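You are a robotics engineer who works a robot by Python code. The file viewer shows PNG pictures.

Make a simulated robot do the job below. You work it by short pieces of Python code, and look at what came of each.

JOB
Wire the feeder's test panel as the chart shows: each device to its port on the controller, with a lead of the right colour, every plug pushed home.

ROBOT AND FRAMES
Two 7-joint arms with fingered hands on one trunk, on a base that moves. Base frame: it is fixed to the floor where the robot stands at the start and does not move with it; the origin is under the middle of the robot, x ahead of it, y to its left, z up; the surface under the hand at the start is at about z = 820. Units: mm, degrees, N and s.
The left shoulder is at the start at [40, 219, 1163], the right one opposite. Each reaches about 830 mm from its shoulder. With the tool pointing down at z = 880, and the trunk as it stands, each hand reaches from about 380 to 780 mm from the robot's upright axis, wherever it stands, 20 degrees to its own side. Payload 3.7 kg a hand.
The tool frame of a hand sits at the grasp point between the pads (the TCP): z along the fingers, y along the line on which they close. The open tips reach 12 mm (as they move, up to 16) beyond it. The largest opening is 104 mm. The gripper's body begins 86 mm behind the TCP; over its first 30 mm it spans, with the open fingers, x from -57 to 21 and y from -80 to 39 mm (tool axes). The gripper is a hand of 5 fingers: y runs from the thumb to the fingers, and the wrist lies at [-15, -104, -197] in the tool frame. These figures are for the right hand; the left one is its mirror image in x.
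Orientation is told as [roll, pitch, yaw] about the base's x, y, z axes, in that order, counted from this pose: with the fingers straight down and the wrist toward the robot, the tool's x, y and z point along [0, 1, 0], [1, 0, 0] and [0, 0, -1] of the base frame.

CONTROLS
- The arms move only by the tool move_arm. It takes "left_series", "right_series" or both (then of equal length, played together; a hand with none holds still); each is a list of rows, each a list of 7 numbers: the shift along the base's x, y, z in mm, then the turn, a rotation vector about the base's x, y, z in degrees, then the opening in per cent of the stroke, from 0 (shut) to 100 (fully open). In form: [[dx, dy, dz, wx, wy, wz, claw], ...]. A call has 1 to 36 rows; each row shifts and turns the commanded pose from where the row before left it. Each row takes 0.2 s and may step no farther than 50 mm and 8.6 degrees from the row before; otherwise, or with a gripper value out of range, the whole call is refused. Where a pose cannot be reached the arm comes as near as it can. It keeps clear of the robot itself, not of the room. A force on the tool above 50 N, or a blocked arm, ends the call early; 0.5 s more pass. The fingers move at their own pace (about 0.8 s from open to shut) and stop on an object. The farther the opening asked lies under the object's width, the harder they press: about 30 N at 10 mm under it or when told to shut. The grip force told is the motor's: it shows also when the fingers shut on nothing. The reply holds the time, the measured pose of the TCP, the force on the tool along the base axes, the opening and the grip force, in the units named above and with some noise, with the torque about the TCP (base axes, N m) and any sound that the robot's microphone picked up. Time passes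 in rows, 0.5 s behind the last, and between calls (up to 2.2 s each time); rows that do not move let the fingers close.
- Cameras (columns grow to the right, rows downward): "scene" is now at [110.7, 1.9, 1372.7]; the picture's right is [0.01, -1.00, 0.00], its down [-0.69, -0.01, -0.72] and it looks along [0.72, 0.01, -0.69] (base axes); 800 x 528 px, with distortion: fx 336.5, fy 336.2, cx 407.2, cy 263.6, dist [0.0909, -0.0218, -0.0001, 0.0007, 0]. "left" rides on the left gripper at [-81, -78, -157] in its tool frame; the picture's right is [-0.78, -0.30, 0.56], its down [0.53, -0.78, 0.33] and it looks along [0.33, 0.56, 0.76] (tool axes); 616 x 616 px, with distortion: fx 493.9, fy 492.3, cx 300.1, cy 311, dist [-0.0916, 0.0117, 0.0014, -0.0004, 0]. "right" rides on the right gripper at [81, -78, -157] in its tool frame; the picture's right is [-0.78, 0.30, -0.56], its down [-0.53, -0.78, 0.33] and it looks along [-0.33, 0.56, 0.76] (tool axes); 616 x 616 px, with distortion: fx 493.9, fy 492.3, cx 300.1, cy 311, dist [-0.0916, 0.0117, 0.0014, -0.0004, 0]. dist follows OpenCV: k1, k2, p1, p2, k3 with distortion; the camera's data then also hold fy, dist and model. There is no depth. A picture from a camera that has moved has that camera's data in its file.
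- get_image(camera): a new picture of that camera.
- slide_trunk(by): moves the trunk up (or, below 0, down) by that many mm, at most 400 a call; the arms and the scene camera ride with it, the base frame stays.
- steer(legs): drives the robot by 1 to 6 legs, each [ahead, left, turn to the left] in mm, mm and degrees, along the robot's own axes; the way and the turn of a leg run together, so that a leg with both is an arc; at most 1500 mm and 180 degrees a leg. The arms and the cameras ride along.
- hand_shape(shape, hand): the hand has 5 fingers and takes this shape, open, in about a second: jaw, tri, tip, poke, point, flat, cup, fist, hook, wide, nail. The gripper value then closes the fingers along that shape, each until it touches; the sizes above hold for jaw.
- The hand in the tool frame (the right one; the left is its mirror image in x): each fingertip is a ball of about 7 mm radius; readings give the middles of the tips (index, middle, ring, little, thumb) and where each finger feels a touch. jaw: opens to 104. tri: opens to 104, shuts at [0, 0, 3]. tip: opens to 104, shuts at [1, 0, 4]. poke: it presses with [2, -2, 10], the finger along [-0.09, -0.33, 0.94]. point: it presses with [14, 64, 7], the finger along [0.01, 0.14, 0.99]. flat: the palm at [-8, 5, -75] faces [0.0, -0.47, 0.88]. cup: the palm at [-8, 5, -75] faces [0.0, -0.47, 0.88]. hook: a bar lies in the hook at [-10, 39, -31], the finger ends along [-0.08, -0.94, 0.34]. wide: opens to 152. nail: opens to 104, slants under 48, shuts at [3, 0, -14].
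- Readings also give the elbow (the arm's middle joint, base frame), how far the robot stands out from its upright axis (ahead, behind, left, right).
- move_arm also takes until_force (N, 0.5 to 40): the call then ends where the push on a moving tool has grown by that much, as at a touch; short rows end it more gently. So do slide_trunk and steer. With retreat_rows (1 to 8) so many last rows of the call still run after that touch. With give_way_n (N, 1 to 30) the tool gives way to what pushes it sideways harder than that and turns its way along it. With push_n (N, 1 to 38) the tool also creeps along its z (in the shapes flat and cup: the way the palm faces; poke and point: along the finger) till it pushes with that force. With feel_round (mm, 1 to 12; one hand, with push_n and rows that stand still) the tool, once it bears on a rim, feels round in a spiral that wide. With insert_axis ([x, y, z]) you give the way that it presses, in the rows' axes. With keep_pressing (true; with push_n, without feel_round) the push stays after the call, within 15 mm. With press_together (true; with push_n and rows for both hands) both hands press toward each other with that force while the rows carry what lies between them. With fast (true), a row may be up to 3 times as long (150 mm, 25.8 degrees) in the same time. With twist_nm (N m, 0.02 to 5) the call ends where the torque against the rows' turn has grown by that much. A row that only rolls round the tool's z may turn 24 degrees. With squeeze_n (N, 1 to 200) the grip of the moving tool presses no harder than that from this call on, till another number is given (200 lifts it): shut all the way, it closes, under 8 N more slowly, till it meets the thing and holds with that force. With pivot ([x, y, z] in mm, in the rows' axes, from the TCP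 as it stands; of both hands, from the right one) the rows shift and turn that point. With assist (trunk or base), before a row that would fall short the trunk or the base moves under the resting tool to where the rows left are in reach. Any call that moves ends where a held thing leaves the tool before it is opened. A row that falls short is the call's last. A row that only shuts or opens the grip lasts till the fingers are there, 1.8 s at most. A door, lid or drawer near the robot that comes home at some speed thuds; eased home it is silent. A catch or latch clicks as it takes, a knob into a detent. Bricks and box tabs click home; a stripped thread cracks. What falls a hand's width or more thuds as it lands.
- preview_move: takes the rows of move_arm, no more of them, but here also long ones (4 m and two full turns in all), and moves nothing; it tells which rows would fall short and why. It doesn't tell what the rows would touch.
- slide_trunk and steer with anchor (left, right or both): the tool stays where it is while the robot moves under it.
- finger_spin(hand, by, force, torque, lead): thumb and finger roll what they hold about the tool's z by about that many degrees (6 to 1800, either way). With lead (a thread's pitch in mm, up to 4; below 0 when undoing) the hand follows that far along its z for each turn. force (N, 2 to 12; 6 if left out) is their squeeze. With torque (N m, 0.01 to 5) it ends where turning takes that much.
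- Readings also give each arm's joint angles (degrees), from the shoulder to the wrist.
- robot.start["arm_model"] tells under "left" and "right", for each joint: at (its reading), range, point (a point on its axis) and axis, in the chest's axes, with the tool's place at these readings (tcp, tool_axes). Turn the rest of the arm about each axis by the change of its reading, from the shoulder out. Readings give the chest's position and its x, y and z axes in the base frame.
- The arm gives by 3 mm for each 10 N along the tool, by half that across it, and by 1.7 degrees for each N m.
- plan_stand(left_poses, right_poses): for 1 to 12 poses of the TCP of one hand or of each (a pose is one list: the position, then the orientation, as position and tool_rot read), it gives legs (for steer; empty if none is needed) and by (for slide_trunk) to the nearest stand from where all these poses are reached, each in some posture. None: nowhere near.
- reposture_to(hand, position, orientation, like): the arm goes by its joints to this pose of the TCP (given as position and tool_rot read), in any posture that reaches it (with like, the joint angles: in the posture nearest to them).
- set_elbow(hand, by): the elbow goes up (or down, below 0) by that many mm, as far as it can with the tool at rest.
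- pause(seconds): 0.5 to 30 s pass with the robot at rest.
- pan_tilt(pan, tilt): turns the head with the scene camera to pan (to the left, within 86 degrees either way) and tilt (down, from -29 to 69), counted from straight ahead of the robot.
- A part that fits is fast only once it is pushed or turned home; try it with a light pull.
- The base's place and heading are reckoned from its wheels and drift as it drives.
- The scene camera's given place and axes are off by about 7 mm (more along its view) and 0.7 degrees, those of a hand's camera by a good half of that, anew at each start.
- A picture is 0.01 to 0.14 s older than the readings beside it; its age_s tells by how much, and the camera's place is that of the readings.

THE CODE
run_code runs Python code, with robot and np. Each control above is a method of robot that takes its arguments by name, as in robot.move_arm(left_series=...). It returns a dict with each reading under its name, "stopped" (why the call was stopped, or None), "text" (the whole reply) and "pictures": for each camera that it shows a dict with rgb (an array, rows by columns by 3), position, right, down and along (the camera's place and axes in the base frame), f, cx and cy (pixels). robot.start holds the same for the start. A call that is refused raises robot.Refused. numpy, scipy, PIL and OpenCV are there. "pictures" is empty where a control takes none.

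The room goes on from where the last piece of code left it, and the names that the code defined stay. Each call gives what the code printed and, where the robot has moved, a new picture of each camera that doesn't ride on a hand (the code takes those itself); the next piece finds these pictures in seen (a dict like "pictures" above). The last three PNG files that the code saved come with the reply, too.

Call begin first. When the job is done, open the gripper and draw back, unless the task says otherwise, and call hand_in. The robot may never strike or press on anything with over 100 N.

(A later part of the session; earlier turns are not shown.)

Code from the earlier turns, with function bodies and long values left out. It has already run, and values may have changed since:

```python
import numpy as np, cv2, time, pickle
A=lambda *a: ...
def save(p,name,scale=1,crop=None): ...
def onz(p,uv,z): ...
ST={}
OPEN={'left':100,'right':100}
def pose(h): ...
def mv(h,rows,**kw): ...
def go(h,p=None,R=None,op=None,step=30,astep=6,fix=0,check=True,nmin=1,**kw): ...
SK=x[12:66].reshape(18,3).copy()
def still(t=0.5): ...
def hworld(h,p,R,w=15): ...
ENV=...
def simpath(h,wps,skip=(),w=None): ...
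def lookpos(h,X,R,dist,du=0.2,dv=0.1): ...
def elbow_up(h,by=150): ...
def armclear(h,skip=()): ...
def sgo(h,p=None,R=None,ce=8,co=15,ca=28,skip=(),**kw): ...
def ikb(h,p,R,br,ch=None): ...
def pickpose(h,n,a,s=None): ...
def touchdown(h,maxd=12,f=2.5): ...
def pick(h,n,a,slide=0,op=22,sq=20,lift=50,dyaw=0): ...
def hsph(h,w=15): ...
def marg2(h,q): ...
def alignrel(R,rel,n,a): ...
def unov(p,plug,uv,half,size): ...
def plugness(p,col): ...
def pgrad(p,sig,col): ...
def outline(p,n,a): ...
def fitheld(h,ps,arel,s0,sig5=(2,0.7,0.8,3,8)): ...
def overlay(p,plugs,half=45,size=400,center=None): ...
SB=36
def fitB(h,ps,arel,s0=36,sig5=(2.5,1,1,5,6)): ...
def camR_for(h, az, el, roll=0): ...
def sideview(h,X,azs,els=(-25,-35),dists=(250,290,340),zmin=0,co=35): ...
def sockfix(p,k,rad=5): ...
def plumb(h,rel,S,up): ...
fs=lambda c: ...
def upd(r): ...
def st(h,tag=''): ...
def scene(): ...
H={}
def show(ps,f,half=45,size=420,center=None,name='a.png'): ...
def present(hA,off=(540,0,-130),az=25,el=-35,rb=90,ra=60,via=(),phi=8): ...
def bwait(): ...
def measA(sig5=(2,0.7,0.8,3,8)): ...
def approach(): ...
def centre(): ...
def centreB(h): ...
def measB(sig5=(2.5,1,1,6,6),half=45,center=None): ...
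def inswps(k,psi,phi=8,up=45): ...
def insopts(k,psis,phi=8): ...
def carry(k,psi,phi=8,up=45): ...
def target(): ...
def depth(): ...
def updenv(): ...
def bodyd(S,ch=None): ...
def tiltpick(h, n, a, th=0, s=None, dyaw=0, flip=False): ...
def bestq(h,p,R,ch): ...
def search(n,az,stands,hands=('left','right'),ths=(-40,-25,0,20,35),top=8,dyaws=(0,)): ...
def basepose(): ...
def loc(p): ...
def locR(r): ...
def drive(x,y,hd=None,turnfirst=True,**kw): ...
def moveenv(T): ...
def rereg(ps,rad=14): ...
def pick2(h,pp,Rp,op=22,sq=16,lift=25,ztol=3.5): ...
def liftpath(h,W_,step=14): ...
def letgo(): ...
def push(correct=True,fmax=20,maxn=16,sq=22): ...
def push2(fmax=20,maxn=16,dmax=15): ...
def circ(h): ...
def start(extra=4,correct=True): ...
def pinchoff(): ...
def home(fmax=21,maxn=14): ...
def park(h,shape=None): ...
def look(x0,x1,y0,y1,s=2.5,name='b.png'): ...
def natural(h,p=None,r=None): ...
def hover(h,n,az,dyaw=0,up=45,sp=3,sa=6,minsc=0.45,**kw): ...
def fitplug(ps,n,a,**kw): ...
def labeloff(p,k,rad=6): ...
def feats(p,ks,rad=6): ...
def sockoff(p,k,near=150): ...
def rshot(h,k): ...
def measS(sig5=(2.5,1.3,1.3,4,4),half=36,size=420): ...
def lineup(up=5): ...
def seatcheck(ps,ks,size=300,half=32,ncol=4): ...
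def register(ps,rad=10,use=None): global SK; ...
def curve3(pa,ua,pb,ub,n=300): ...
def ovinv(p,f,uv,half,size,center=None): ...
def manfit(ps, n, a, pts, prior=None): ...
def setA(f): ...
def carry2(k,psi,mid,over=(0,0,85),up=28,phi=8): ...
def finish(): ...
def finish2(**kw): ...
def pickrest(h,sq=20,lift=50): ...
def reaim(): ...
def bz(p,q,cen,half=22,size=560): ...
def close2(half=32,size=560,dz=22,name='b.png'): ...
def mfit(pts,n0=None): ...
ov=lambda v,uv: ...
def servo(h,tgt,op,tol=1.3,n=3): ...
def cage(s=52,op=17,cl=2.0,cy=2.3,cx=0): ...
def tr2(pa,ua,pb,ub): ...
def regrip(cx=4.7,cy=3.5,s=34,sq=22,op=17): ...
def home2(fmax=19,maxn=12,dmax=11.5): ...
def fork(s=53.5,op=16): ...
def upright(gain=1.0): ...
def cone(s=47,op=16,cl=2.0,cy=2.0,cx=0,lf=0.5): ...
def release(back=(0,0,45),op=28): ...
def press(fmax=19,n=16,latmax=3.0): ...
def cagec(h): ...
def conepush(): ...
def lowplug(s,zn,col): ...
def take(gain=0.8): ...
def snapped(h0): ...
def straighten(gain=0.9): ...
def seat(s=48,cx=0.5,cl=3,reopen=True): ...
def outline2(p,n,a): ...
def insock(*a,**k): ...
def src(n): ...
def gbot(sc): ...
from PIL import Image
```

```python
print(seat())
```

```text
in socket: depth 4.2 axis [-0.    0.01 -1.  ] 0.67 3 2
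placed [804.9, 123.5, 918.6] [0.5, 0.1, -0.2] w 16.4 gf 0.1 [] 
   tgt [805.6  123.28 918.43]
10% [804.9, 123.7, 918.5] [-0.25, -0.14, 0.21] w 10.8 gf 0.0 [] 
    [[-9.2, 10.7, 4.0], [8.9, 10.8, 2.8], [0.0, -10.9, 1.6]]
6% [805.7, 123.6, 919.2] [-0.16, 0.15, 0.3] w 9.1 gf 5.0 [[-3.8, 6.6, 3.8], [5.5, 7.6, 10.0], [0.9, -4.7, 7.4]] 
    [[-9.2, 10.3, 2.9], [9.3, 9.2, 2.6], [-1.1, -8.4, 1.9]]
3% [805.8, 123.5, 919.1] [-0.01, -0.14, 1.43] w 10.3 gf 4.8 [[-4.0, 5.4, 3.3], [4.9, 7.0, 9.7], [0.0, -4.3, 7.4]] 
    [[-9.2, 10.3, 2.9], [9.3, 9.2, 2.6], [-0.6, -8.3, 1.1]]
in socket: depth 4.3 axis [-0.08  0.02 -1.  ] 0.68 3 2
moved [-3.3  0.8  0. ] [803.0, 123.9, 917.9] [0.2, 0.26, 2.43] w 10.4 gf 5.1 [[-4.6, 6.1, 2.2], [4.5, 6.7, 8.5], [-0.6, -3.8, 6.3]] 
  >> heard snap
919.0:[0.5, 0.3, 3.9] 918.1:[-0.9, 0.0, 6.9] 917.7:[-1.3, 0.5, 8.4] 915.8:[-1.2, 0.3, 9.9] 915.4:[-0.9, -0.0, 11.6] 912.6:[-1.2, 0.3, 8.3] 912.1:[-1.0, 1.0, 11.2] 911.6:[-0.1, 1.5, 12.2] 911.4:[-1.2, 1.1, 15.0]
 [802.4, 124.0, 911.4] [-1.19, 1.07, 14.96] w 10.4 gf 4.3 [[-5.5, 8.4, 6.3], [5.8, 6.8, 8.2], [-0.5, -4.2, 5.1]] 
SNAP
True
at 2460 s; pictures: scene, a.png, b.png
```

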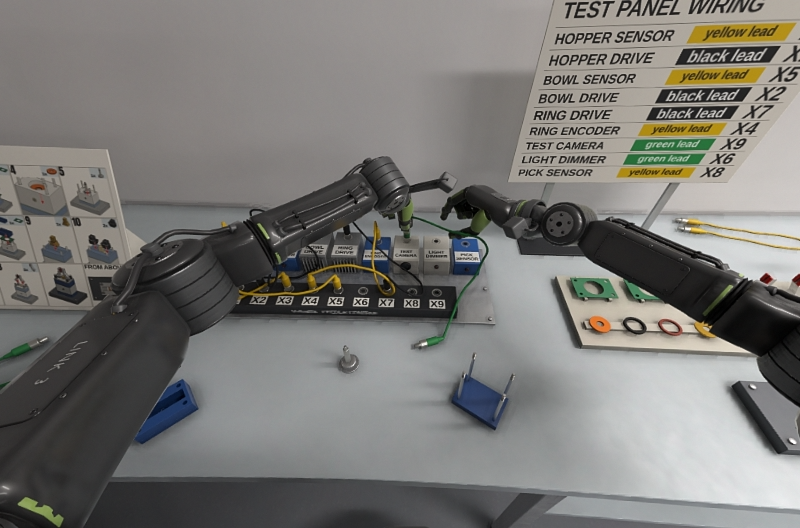

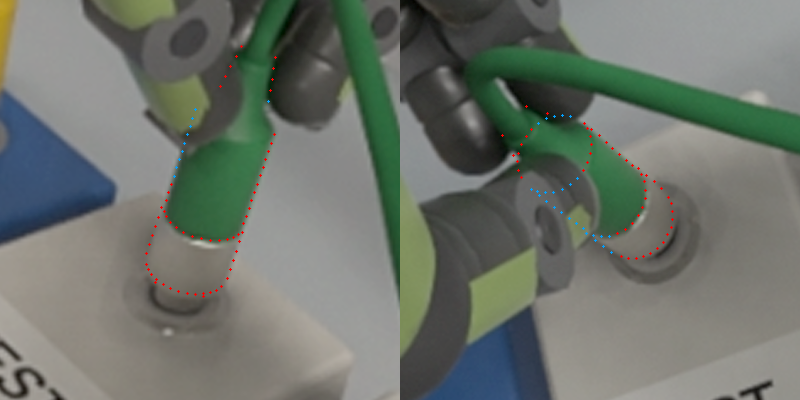

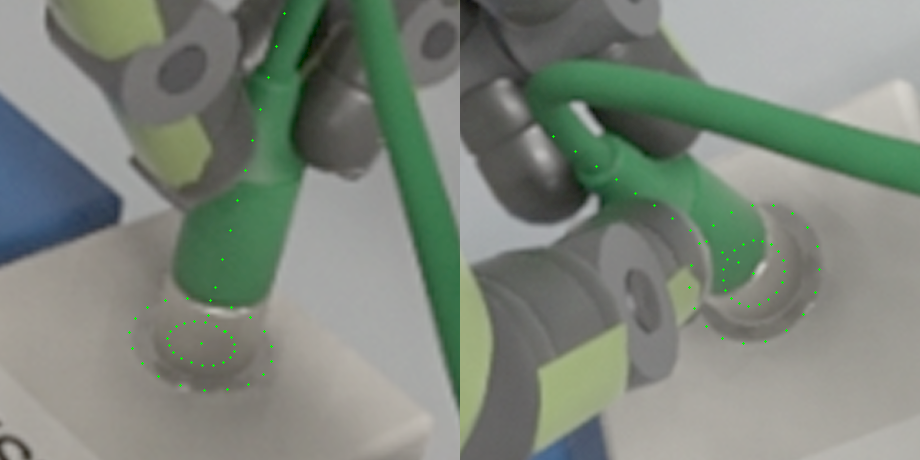

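```python
release(back=(0,15,50))
```

```text
away [802.2, 138.6, 955.7] [-0.3, 0.3, -0.2] w 29.7 gf 0.0 [] 
in socket: depth 9.7 axis [ 0.    0.01 -1.  ] 0.64 3 2
at 2467 s; pictures: scene, a.png
```

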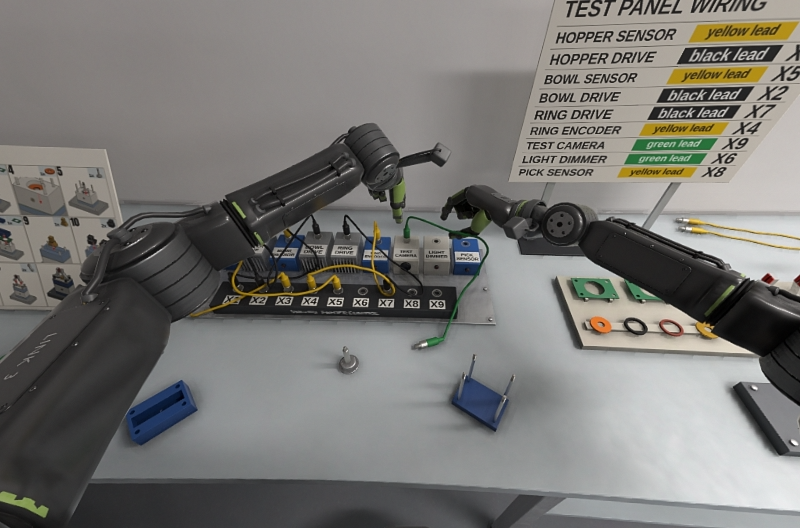

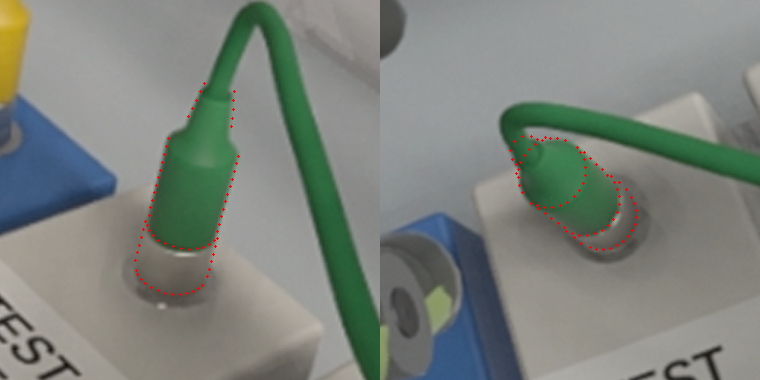

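```python
p,R=pose('left'); go('left',p+A(-10,10,60),step=12)
p,R=pose('right'); go('right',p+A(0,0,50),step=12)
park('right','tri'); park('left','tip')
sc=look(480,720,-60,280,s=2.5)
```

```text
at 2484 s; pictures: scene, b.png
```

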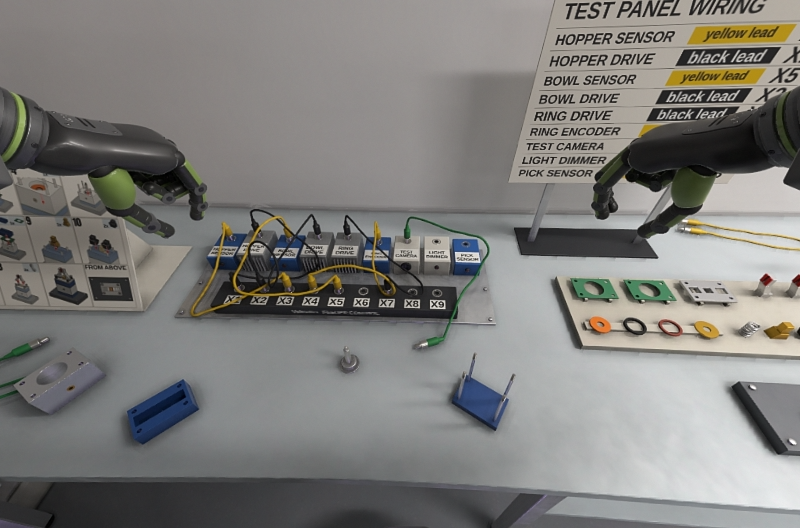

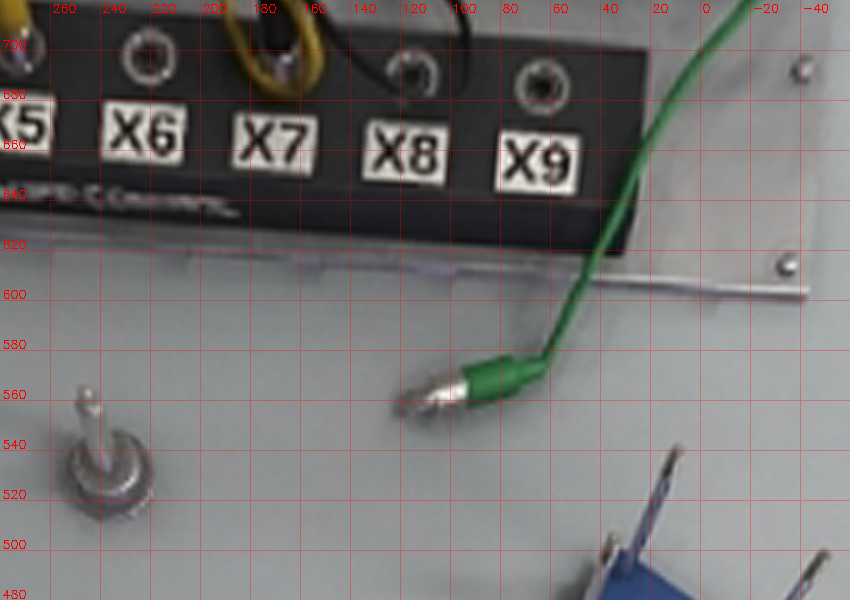

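```python
PL=hover('left',(557,122),106)
pp,Rp=pickpose('left',*PL); print(simpath('left',[(pp,Rp)],skip=('table',)))
```

```text
plug [560.32 117.31 827.5 ] [105.4   0. ] 0.59
((np.float64(16.47526465936066), 'posts'), (np.float64(96.4592111260028), 'posts'), np.float64(109.63444450195081))
at 2489 s; pictures: scene, h.png
```

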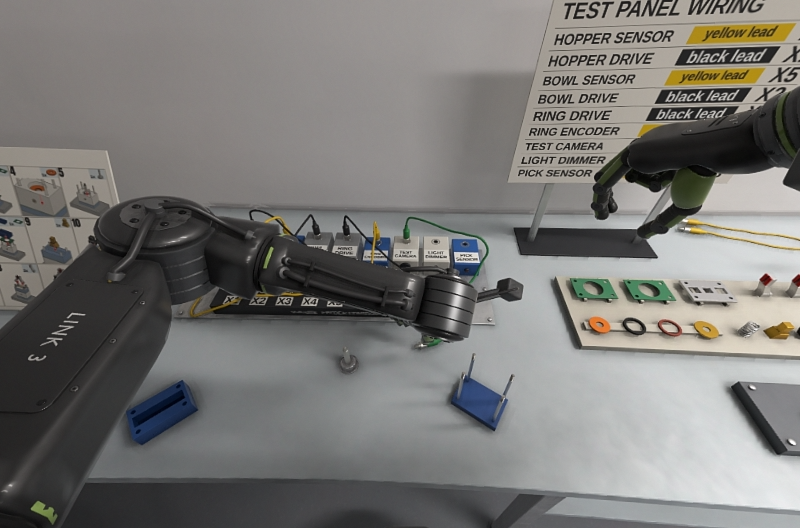

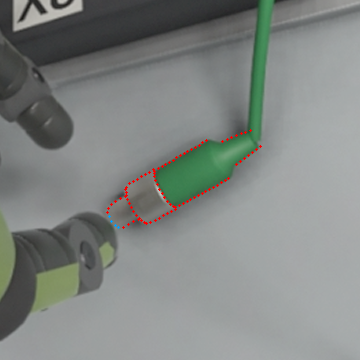

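```python
print(ENV['posts'])
print([onz(sc,u,z).round(0) for u in [(475,353),(514,375),(466,374),(504,397)] for z in (900,920)])
S=hworld('left',pp,Rp,22); c,hh,Rb=ENV['posts']
d=np.linalg.norm(np.maximum(np.abs((S[:,:3]-c)@Rb)-hh,0),axis=1)-S[:,3]; i=np.argsort(d)[:3]; print(S[i],d[i])
```

```text
(array([457.61,  15.85, 870.  ]), array([38., 42., 48.]), array([[ 1.  ,  0.01,  0.  ],
       [-0.01,  1.  ,  0.  ],
       [ 0.  ,  0.  ,  1.  ]]))
[array([500.,  26., 900.]), array([488.,  31., 920.]), array([462., -25., 900.]), array([452., -18., 920.]), array([466.,  47., 900.]), array([456.,  51., 920.]), array([430.,  -1., 900.]), array([421.,   5., 920.])]
[[518.24  87.1  928.43  22.  ]
 [518.03  87.04 903.43  19.  ]
 [525.54  89.1  878.36  15.  ]] [16.48 17.86 28.26]
at 2489 s; pictures: none, as the robot has not moved
```

```python
pick('left',*PL,sq=20)
present('left')
```

```text
touch True 832.6 [[-3.0, 19.2, 12.6], None, None, None, None]
left p [565.9, 100.2, 832.4] rot [0.0, 0.2, 15.4] F [0.2, 1.1, 1.0] w 8.2 gf 19.7 q [82, 6, -107, 101, 46, -92, 120] stop None
[[-1.0, 6.4, 4.3], None, None, None, [0.0, -8.3, 3.1]]
left p [566.1, 98.6, 880.9] rot [0.0, 0.3, 15.4] F [-0.8, 0.3, 0.3] w 8.4 gf 20.4 q [86, 7, -102, 104, 50, -96, 117] stop None
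[[-0.2, 6.8, 4.1], None, None, None, [-1.3, -7.7, 1.9]]
inA [14.75 -0.46  3.28] [ 1.   -0.03  0.01] 0.59 off [-1.03  0.25 -1.19] inB [62.96  0.56 38.85] [-0.12  0.02  0.99]
at 2507 s; pictures: scene, a.png
```

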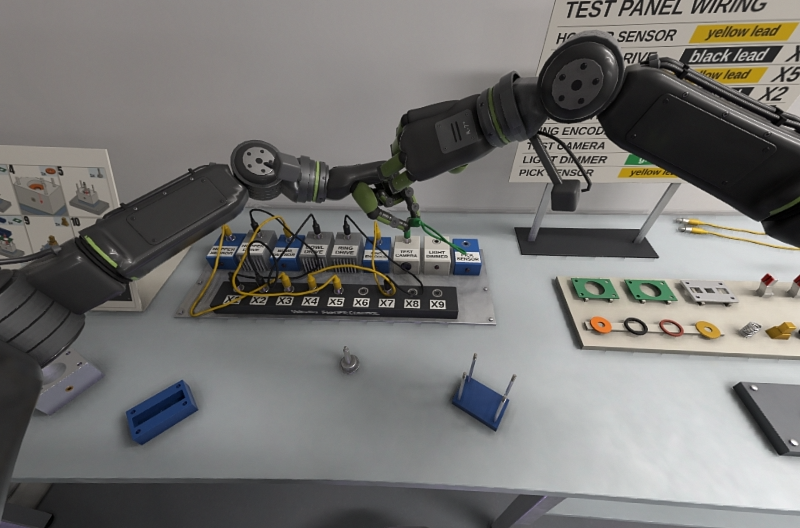

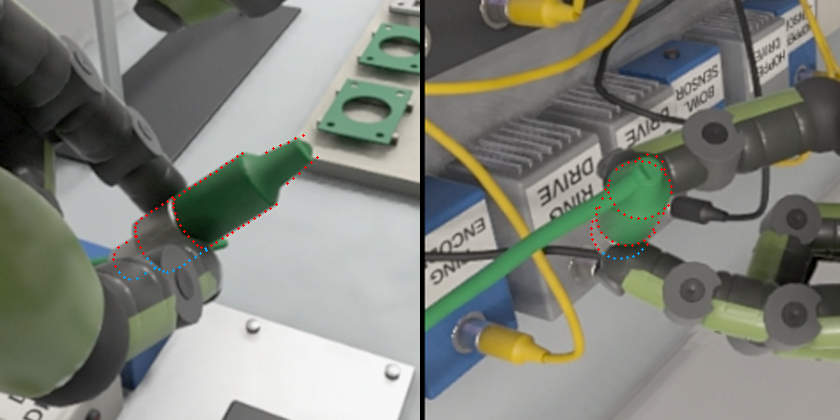

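```python
approach()
```

```text
inA [16.32  0.45  2.03] [ 1.    0.04 -0.04] 0.53 off [-0.54 -0.06 -1.11] inB [ 0.15 -0.59  6.13] [-0.21 -0.04  0.98]
at 2511 s; pictures: scene, a.png
```

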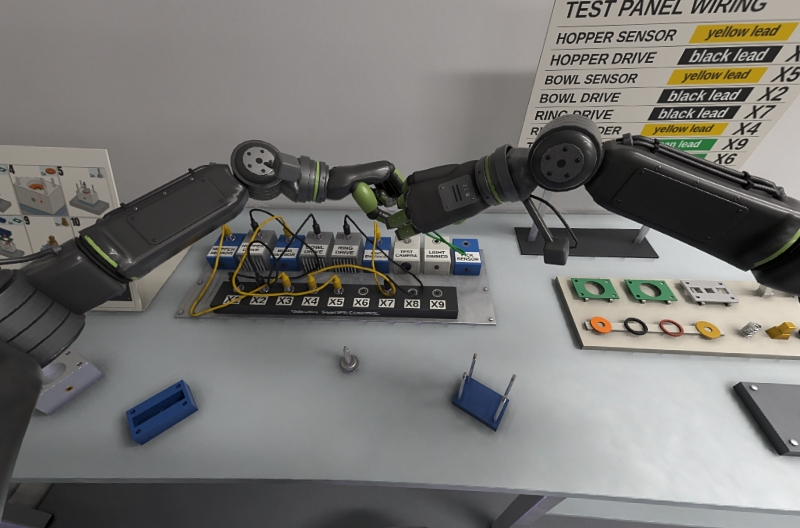

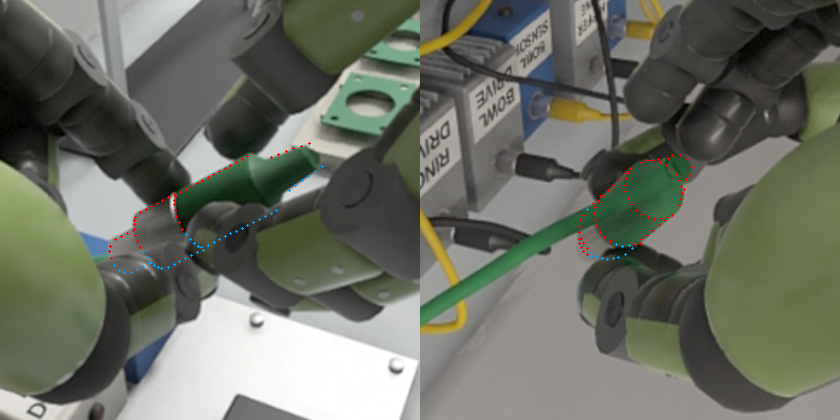

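```python
take()
insopts(17,[-30,-20,-10,0,10,20,30,40])
```

```text
2.5% [639.5, 115.3, 1054.7] [0.62, -1.07, 0.35] w 6.5 gf 14.8 [[6.6, 6.0, 2.3], [-4.9, 6.8, 7.6], [0.2, -6.0, 3.0]] 
    [[9.0, 11.6, 4.2], [-8.4, 8.7, 3.6], [0.1, -11.1, 2.5]]
alone [639.3, 115.7, 1054.5] [-0.2, -0.5, 0.1] w 6.3 gf 11.8 [[6.1, 7.8, 3.1], [-5.5, 5.6, 6.6], [-1.9, -4.7, 3.1]] 
    [[9.0, 11.6, 4.2], [-8.4, 8.7, 3.6], [-0.9, -10.3, 2.9]]
inB [-5.55 -2.59 40.11] [-0.13 -0.11  0.99] 0.57 off [ 0.13  0.13 -0.1 ]
-30 hand 46 table arm 89 posts other 57 ok
-20 hand 46 table arm 70 posts other 79 ok
-10 hand 46 table arm 80 posts other 97 ok
0 hand 46 table arm 88 posts other 98 ok
10 hand 46 table arm 92 posts other 98 ok
20 hand 46 table arm 99 posts other 99 ok
30 hand 46 table arm 108 posts other 100 ok
40 hand 46 table arm 119 posts other 101 ok
at 2519 s; pictures: scene, a.png
```

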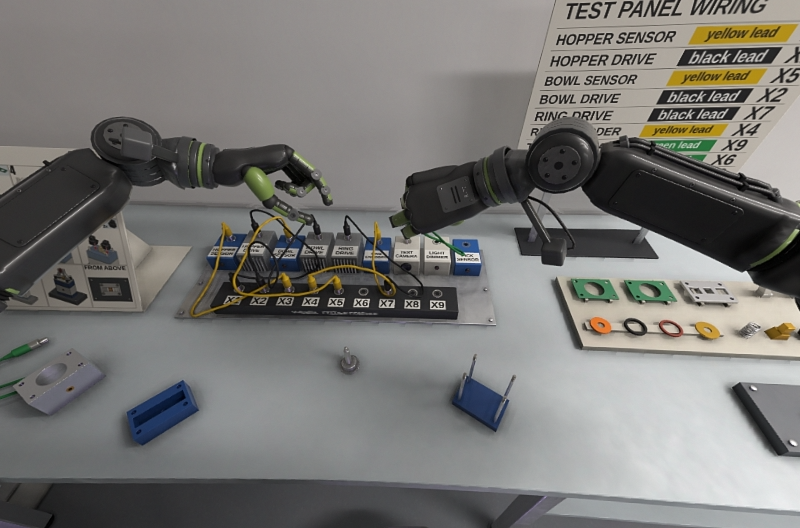

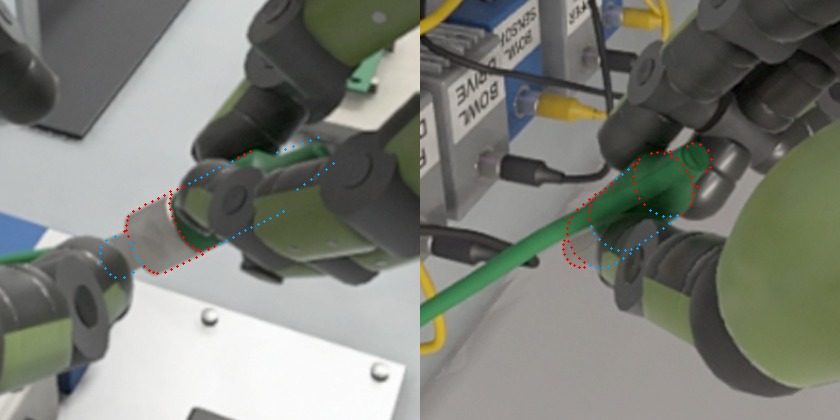

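```python
carry2(17,-15,(630,80,1040),over=(0,0,85),up=40)
sideview('left',SK[17]+A(0,0,30),[-55,-40,-70,-25],els=(-25,-35),zmin=935,dists=(290,340,400))
measS(half=45,size=440)
```

```text
ok ((np.float64(83.26244146720933), 'plug15'), (np.float64(120.89009342374524), 'posts'), np.float64(92.86972601702715))
 [660.1, 68.9, 936.5] [0.0, -0.8, 0.6] w 2.0 gf 0.7 [[5.5, 6.2, 3.5], [-3.4, 4.9, 5.5], [-0.2, -6.3, 3.9]] 
view 340 -55 -25 0
reg [ 0.17 -0.45] 5 [-0.25 -0.04] 6 inB [-4.5  -0.54 41.63] [-0.14 -0.06  0.99] 0.6 nose-sock [ 2.17  1.3  39.9 ] axis [ 0.05 -0.03 -1.  ]
at 2531 s; pictures: scene, a.png
```

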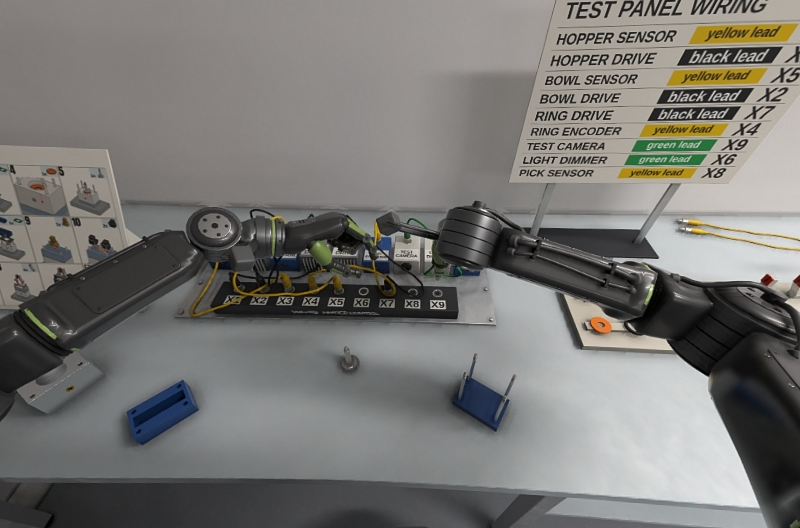

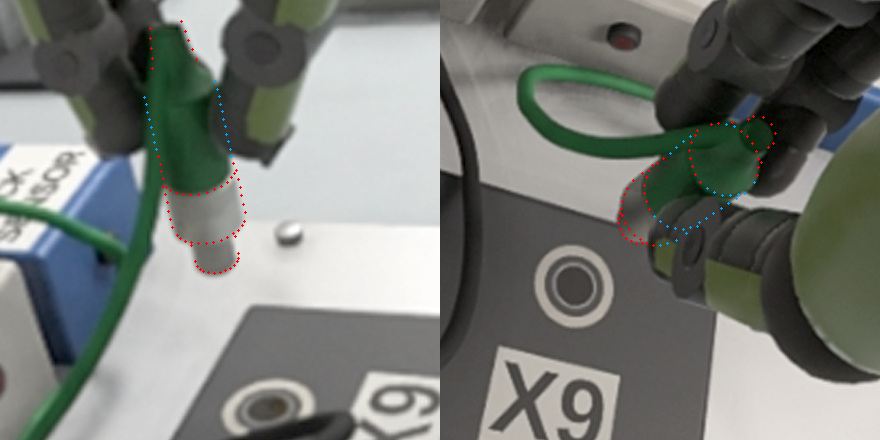

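```python
st('right'); print(A(ST['right_fingertips'])[[0,1,4]].tolist(), OPEN)
lineup(up=14)
```

```text
[660.1, 68.6, 936.7] [-0.19, 0.28, 0.05] w 2.0 gf 0.5 [[7.0, 6.6, 3.9], [-4.6, 5.2, 6.8], [0.2, -5.5, 4.1]] 
[[9.1, 11.3, 4.9], [-8.8, 8.0, 3.9], [-0.5, -13.4, 4.4]] {'left': 24.0, 'right': 2.5}
reg [ 0.19 -0.46] 5 [ 0.8  -0.69] 6 inB [-4.77  0.15 39.21] [-0.14 -0.06  0.99] 0.49 nose-sock [-0.61 -0.85 15.53] axis [-0. -0. -1.]
 [660.2, 65.5, 910.1] [0.5, -0.01, -0.5] w 2.0 gf 0.4 [[6.0, 6.6, 4.1], [-3.9, 5.3, 4.5], [0.3, -6.0, 4.4]]
at 2533 s; pictures: scene, a.png
```

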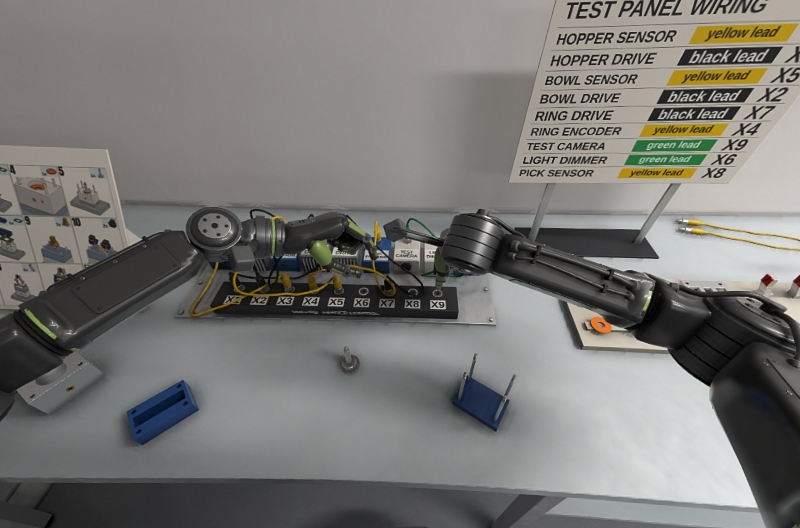

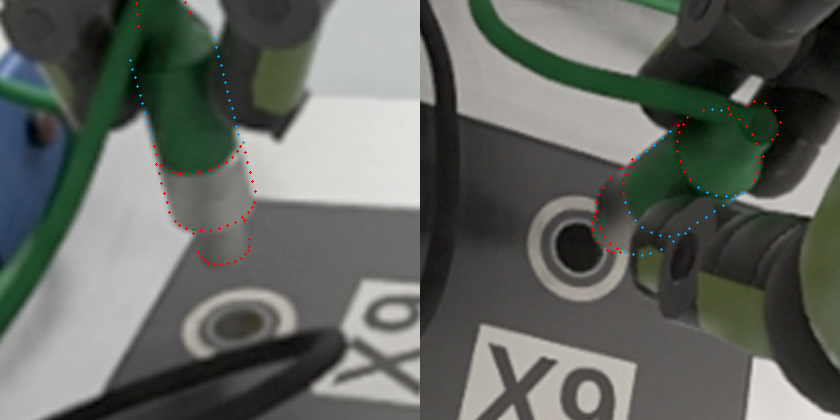

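```python
lineup()
start()
```

```text
reg [ 0.14 -0.46] 5 [ 0.61 -1.06] 5 inB [-3.47 -1.85 39.76] [-0.12 -0.09  0.99] 0.47 nose-sock [-1.76  3.55  5.68] axis [-0.03  0.04 -1.  ]
 [660.2, 67.4, 900.7] [0.07, 0.24, -0.29] w 2.0 gf 0.3 [[6.3, 6.1, 3.2], [-3.4, 4.2, 4.7], [0.0, -6.4, 4.2]] 
-0.2:[-0.6, 0.1, 3.4] 2.5:[-0.1, 0.4, 3.7] 4.0:[-0.4, 0.0, 3.7] 6.8:[0.2, 0.1, 3.0] 8.7:[-0.8, -0.4, 3.3]
 [664.3, 62.8, 886.3] [-0.77, -0.42, 3.34] w 2.4 gf 0.2 [[5.8, 6.0, 4.4], [-5.2, 4.5, 5.4], [-0.6, -6.9, 4.1]] 
in socket: depth 0.2 axis [-0.1   0.1  -0.99] 0.39 5 5
at 2540 s; pictures: scene, a.png
```

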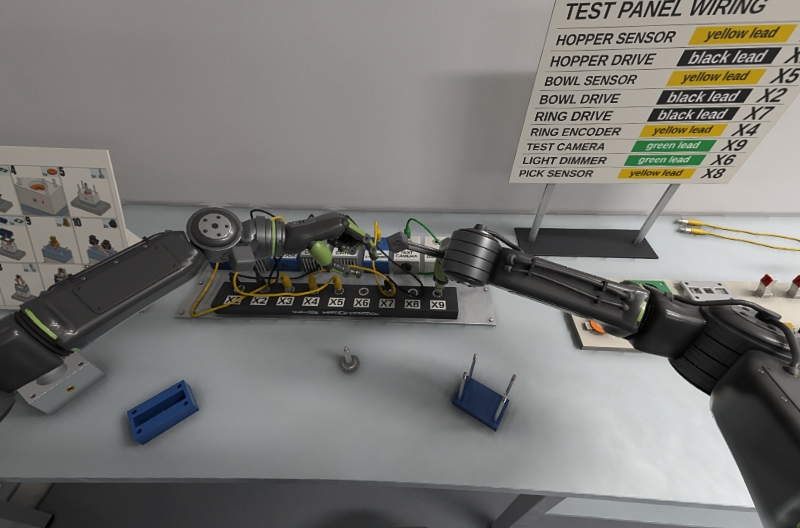

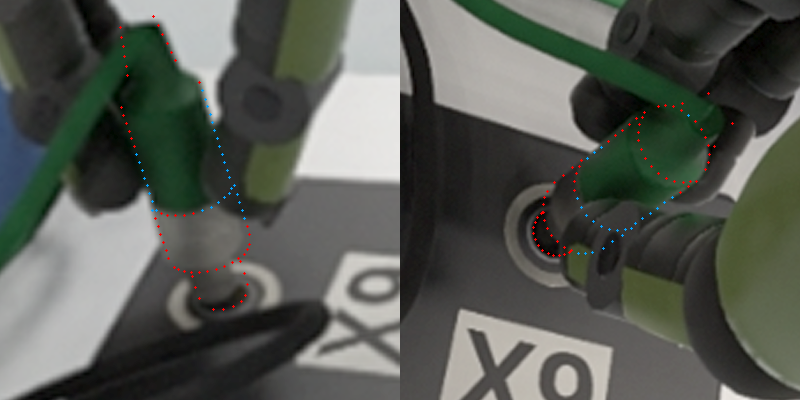

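```python
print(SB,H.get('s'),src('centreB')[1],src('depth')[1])
mv('right',[[0,0,1.5,0,0,0,2.5]]*4); still(); st('right')
H['s']=SB-8.5
measS(sig5=(3,1.3,1.3,4,4),half=30,size=500)
```

```text
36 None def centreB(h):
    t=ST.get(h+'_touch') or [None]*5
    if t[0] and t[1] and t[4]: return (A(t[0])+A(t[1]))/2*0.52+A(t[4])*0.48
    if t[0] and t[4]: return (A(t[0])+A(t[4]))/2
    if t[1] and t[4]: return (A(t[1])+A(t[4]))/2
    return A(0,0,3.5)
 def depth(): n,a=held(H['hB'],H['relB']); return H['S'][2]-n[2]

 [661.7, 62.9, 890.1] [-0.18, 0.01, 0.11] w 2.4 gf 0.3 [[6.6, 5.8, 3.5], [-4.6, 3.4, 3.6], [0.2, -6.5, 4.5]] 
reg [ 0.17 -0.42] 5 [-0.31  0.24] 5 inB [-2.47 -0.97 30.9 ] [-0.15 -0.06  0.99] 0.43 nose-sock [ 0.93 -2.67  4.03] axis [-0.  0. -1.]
at 2542 s; pictures: scene, a.png
```

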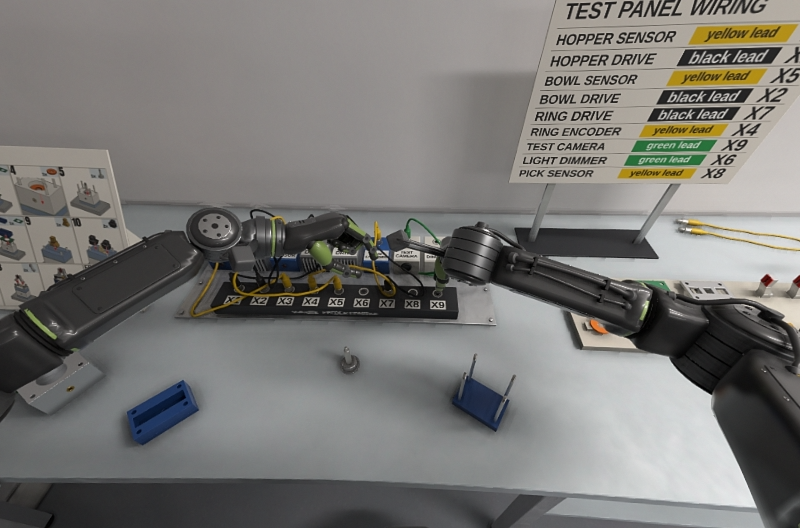

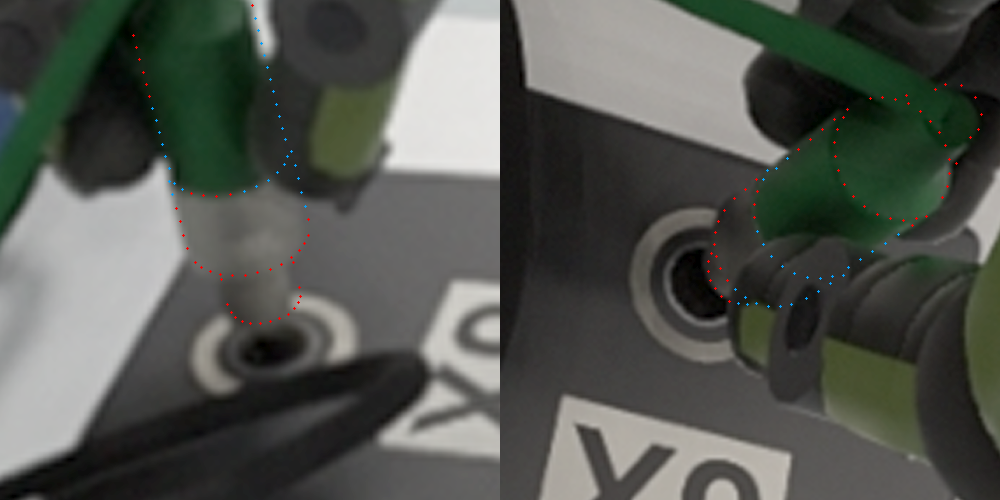

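```python
mv('right',[[-1.1,2.6,0,0,0,0,2.5],[0,0,0,0,0,0,2.5]]); still(); st('right')
measS(sig5=(2,1.3,1.3,3,3),half=30,size=500)
```

```text
[661.8, 63.8, 891.5] [-0.19, -0.06, 0.23] w 2.4 gf 1.1 [[6.3, 5.2, 3.2], [-4.7, 4.4, 3.7], [-0.5, -7.0, 4.2]] 
reg [ 0.16 -0.39] 5 [ 0.73 -1.02] 5 inB [-2.56 -1.31 32.7 ] [-0.13 -0.06  0.99] 0.46 nose-sock [-0.19 -0.28  3.62] axis [-0.    0.02 -1.  ]
at 2543 s; pictures: scene, a.png
```

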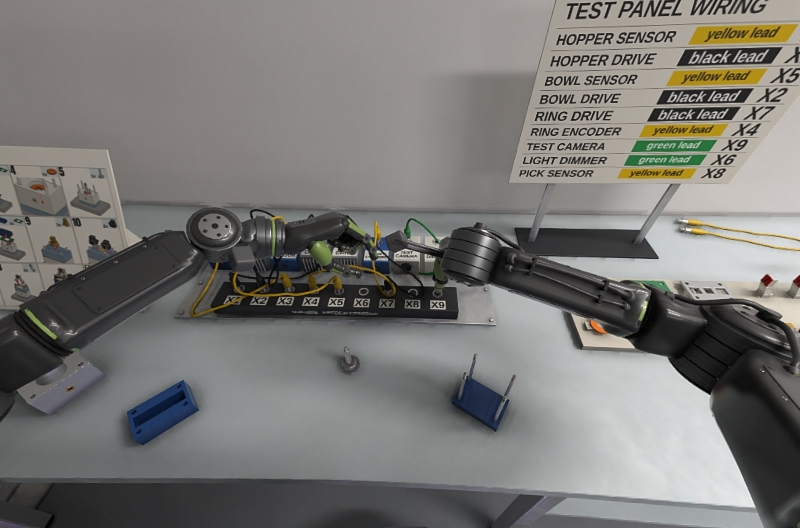

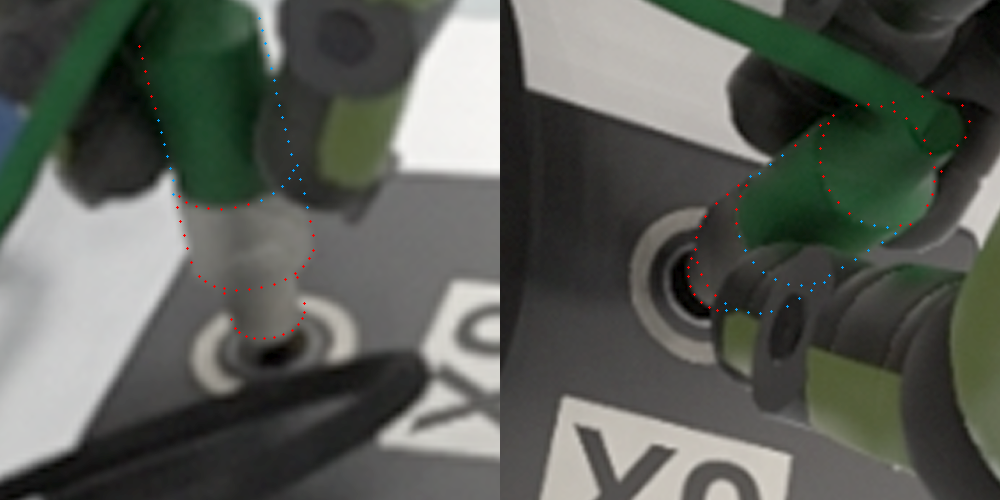

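```python
start(extra=-0.5,correct=False)
```

```text
1.7:[-0.8, -0.6, 1.5] 3.6:[0.3, -0.4, 3.2] 4.8:[-0.2, -0.4, 3.8]
 [662.2, 65.5, 883.1] [-0.25, -0.4, 3.78] w 2.7 gf 0.1 [[6.6, 5.5, 4.0], [-5.5, 4.1, 6.1], [-0.2, -7.5, 3.7]] 
in socket: depth 1.9 axis [-0.02 -0.03 -1.  ] 0.41 5 5
at 2547 s; pictures: scene, a.png
```

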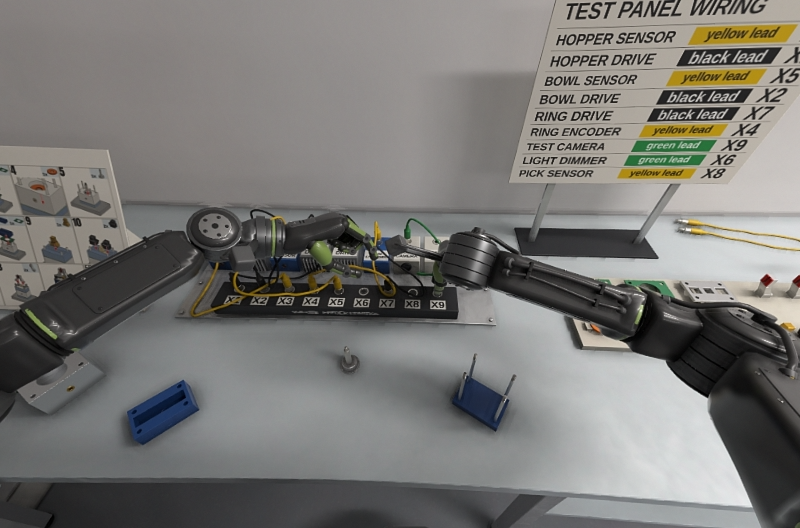

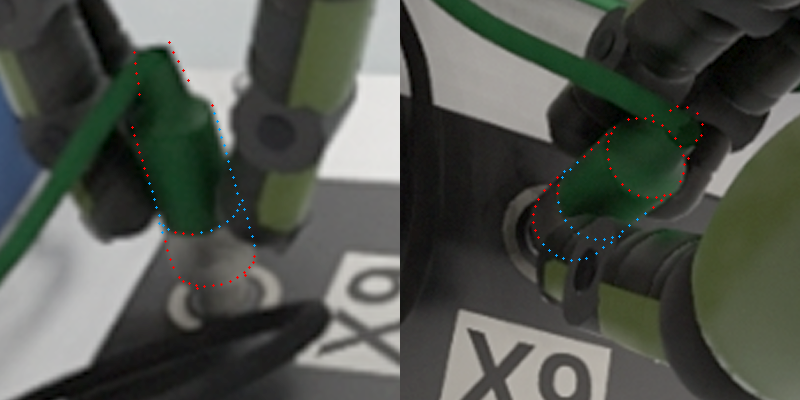

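```python
mv('right',[[0,0,0.5,0,0,0,2.5]]*2)
for o in [8,2.5]: mv('right',[[0,0,0,0,0,0,o]]*3,squeeze_n=25); st('right',str(o)); print('   ',A(ST['right_fingertips'])[[0,1,4]].tolist())
Z=[0,0,0,0,0,0,2.5]
for i in range(3):
    mv('right',[[0,0,-1,0,0,0,2.5]]*2+[Z,Z]); st('right')
    if A(ST['right_mean force'])[2]>7: break
insock(d0=3)
```

```text
8 [660.7, 66.8, 882.5] [-0.16, 0.1, 0.89] w 8.8 gf 0.1 [[3.6, 6.9, 3.1], [0.0, -6.7, 4.3]] 
    [[8.2, 12.4, 3.9], [-9.2, 10.6, 3.7], [0.7, -14.1, 3.0]]
2.5 [660.8, 66.6, 882.4] [-0.36, 0.17, 0.25] w 8.2 gf 12.0 [[6.9, 7.1, 2.9], [-5.9, 5.5, 4.9], [0.7, -6.0, 3.4]] 
    [[8.9, 11.2, 4.1], [-10.1, 8.7, 2.3], [-0.4, -11.1, 1.4]]
 [662.3, 64.1, 882.5] [0.04, -0.58, 2.0] w 7.4 gf 15.6 [[5.8, 6.6, 3.1], [-5.3, 4.6, 5.9], [0.0, -4.8, 3.6]] 
 [660.6, 64.5, 880.0] [-0.3, -1.39, 3.68] w 7.4 gf 15.1 [[6.0, 6.9, 2.2], [-5.2, 5.4, 6.4], [0.1, -5.8, 3.5]] 
 [661.4, 65.2, 879.1] [-0.22, -1.53, 4.91] w 7.4 gf 14.9 [[5.7, 6.4, 3.4], [-4.8, 5.2, 6.8], [0.0, -5.7, 2.9]] 
in socket: depth 3.6 axis [-0.05  0.03 -1.  ] 0.48 5 5
at 2553 s; pictures: scene, a.png
```

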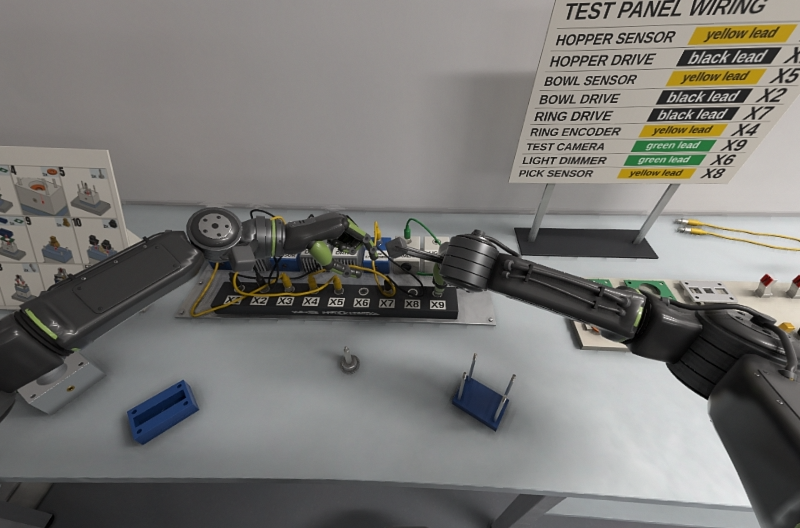

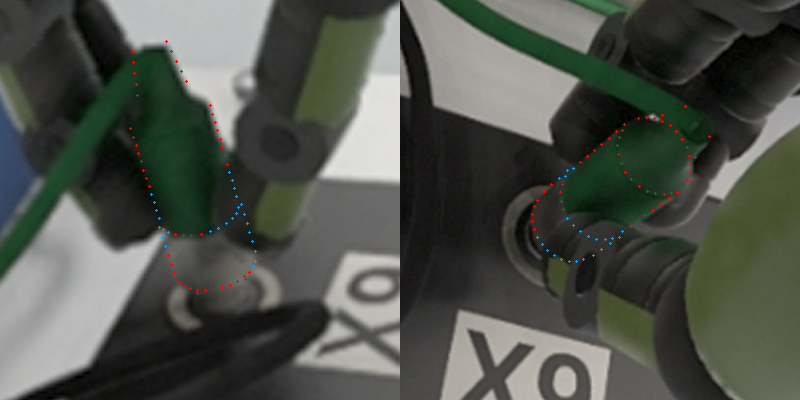

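```python
for i in range(2):
    mv('right',[[0.1,-0.3,-1,0,0,0,2.5]]*2+[Z,Z]); st('right')
    if A(ST['right_mean force'])[2]>7: break
insock(d0=4)
print(seat())
```

```text
[661.3, 65.9, 877.7] [-0.97, -1.28, 6.99] w 7.4 gf 15.6 [[5.5, 6.8, 2.9], [-5.0, 5.0, 7.4], [0.0, -5.7, 2.2]] 
 [661.2, 65.5, 877.3] [-1.64, -0.8, 9.01] w 7.3 gf 14.7 [[6.2, 7.1, 3.1], [-4.5, 5.2, 6.7], [0.0, -4.6, 2.8]] 
in socket: depth 5.1 axis [-0.07  0.05 -1.  ] 0.48 5 5
in socket: depth 4.7 axis [-0.04  0.06 -1.  ] 0.55 5 5
placed [661.8, 65.2, 903.4] [-0.2, -0.4, -0.5] w 16.7 gf 0.1 [] 
   tgt [661.64  65.19 901.68]
10% [660.0, 66.1, 902.7] [-0.19, -0.08, 0.85] w 11.4 gf 5.0 [[-4.6, 7.3, 7.5], [0.8, -5.6, 5.9]] 
    [[8.5, 11.4, 2.8], [-8.4, 10.2, 3.6], [2.1, -8.7, 1.0]]
6% [659.9, 66.2, 903.0] [-0.17, -0.25, 2.69] w 8.5 gf 8.1 [[-5.0, 8.2, 7.8], [-0.8, -4.5, 5.4]] 
    [[8.0, 7.9, 3.8], [-9.4, 11.1, 3.7], [1.3, -7.2, 0.9]]
3% [661.6, 65.7, 902.9] [0.44, -0.28, 3.07] w 6.2 gf 10.8 [[-5.5, 8.3, 10.0], [-1.3, -3.2, 4.4]] 
    [[8.2, 5.8, 2.8], [-9.4, 11.1, 3.7], [1.0, -6.2, 1.2]]
in socket: depth 4.5 axis [-0.04  0.04 -1.  ] 0.54 5 5
moved [-1.7  1.8  0. ] [658.9, 68.1, 903.0] [0.77, -0.6, 4.44] w 4.6 gf 4.9 [[-5.1, 7.1, 10.5], [-0.8, -4.2, 4.5]] 
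  >> heard snap
902.6:[0.4, -0.9, 5.4] 903.3:[-0.2, 0.1, 8.4] 902.9:[-1.0, 0.7, 9.7] 901.2:[-0.8, 0.7, 11.2] 897.9:[-0.9, 0.4, 9.5] 897.7:[-0.8, -0.6, 11.2] 897.4:[-0.9, -0.3, 14.7]
 [660.5, 68.5, 897.4] [-0.93, -0.32, 14.71] w 2.1 gf 0.8 [[4.8, 5.0, 8.3], [-4.4, 6.6, 8.1], [1.3, -6.0, 6.0]] 
SNAP
True
at 2573 s; pictures: scene, a.png, b.png
```

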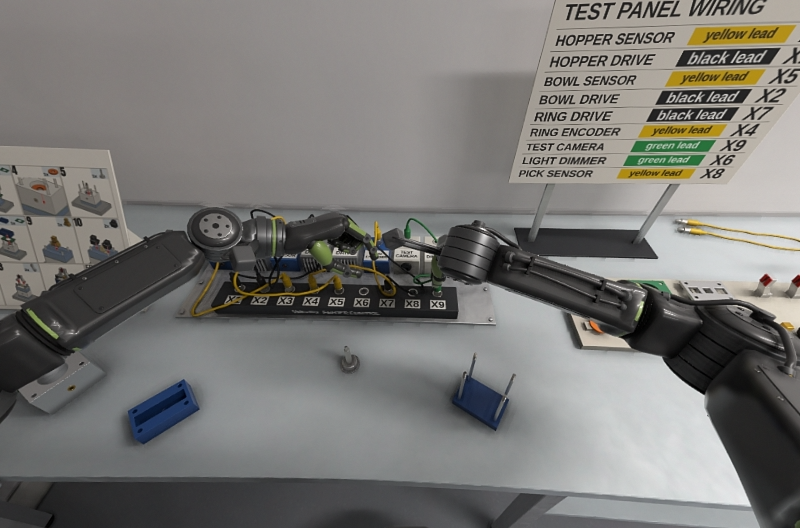

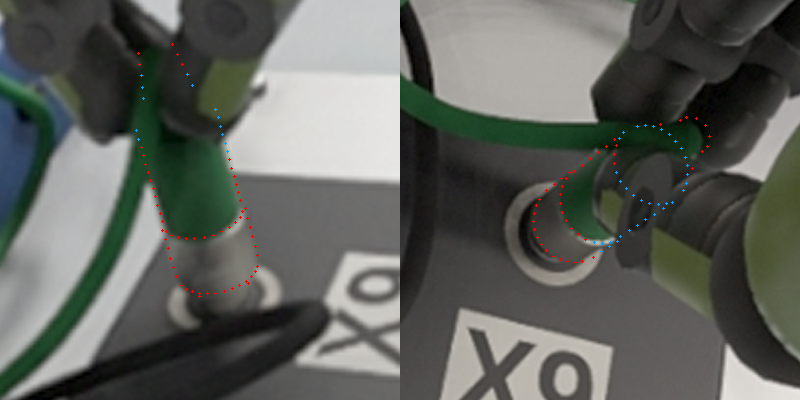

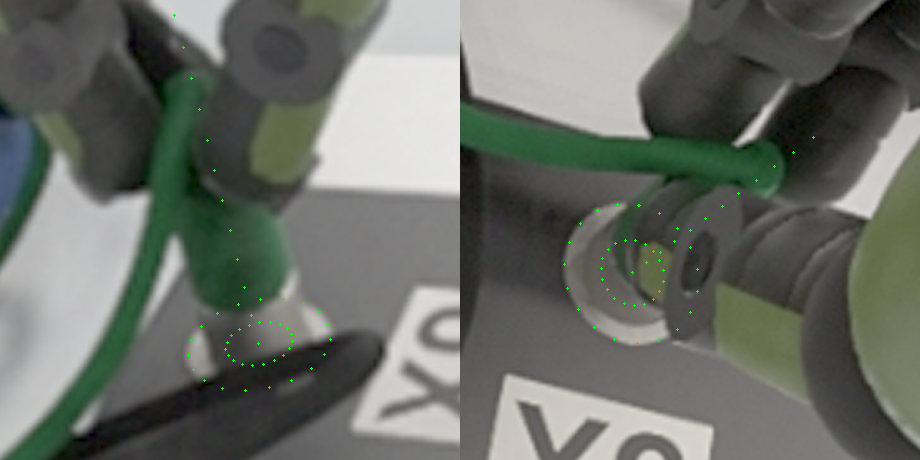

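```python
H.pop('s',None)
release(back=(0,-12,50))
```

```text
away [659.5, 55.7, 943.7] [0.5, -0.5, 0.2] w 25.6 gf 0.0 [] 
in socket: depth 9.3 axis [ 0.02 -0.02 -1.  ] 0.66 5 3
at 2579 s; pictures: scene, a.png
```

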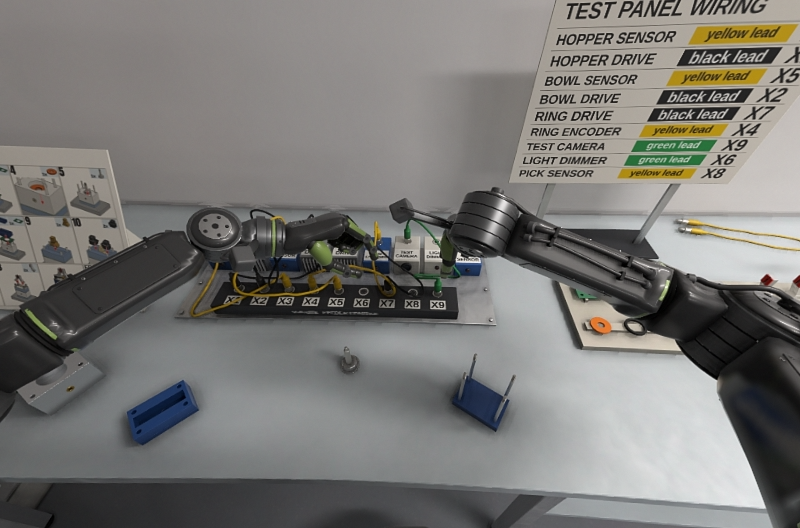

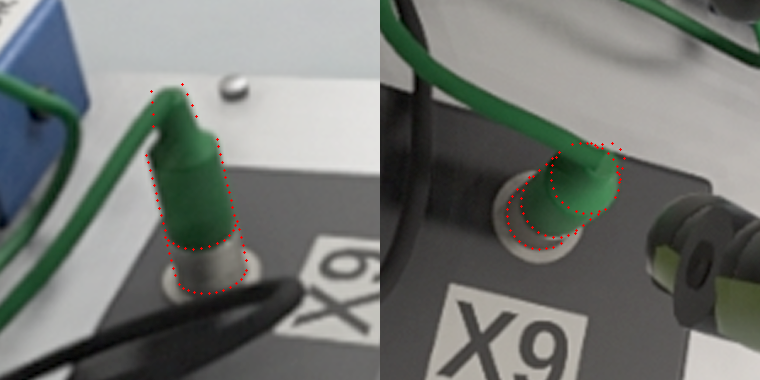

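```python
p,R=pose('right'); go('right',p+A(-10,-10,60),step=12)
p,R=pose('left'); go('left',p+A(-10,10,50),step=12)
park('left','tip'); park('right','tri')
sc=scene(); im=Image.fromarray(sc['rgb']).crop((180,190,510,340)).resize((1320,600),Image.LANCZOS); save(np.array(im),'b.png')
```

```text
at 2590 s; pictures: scene, b.png
```

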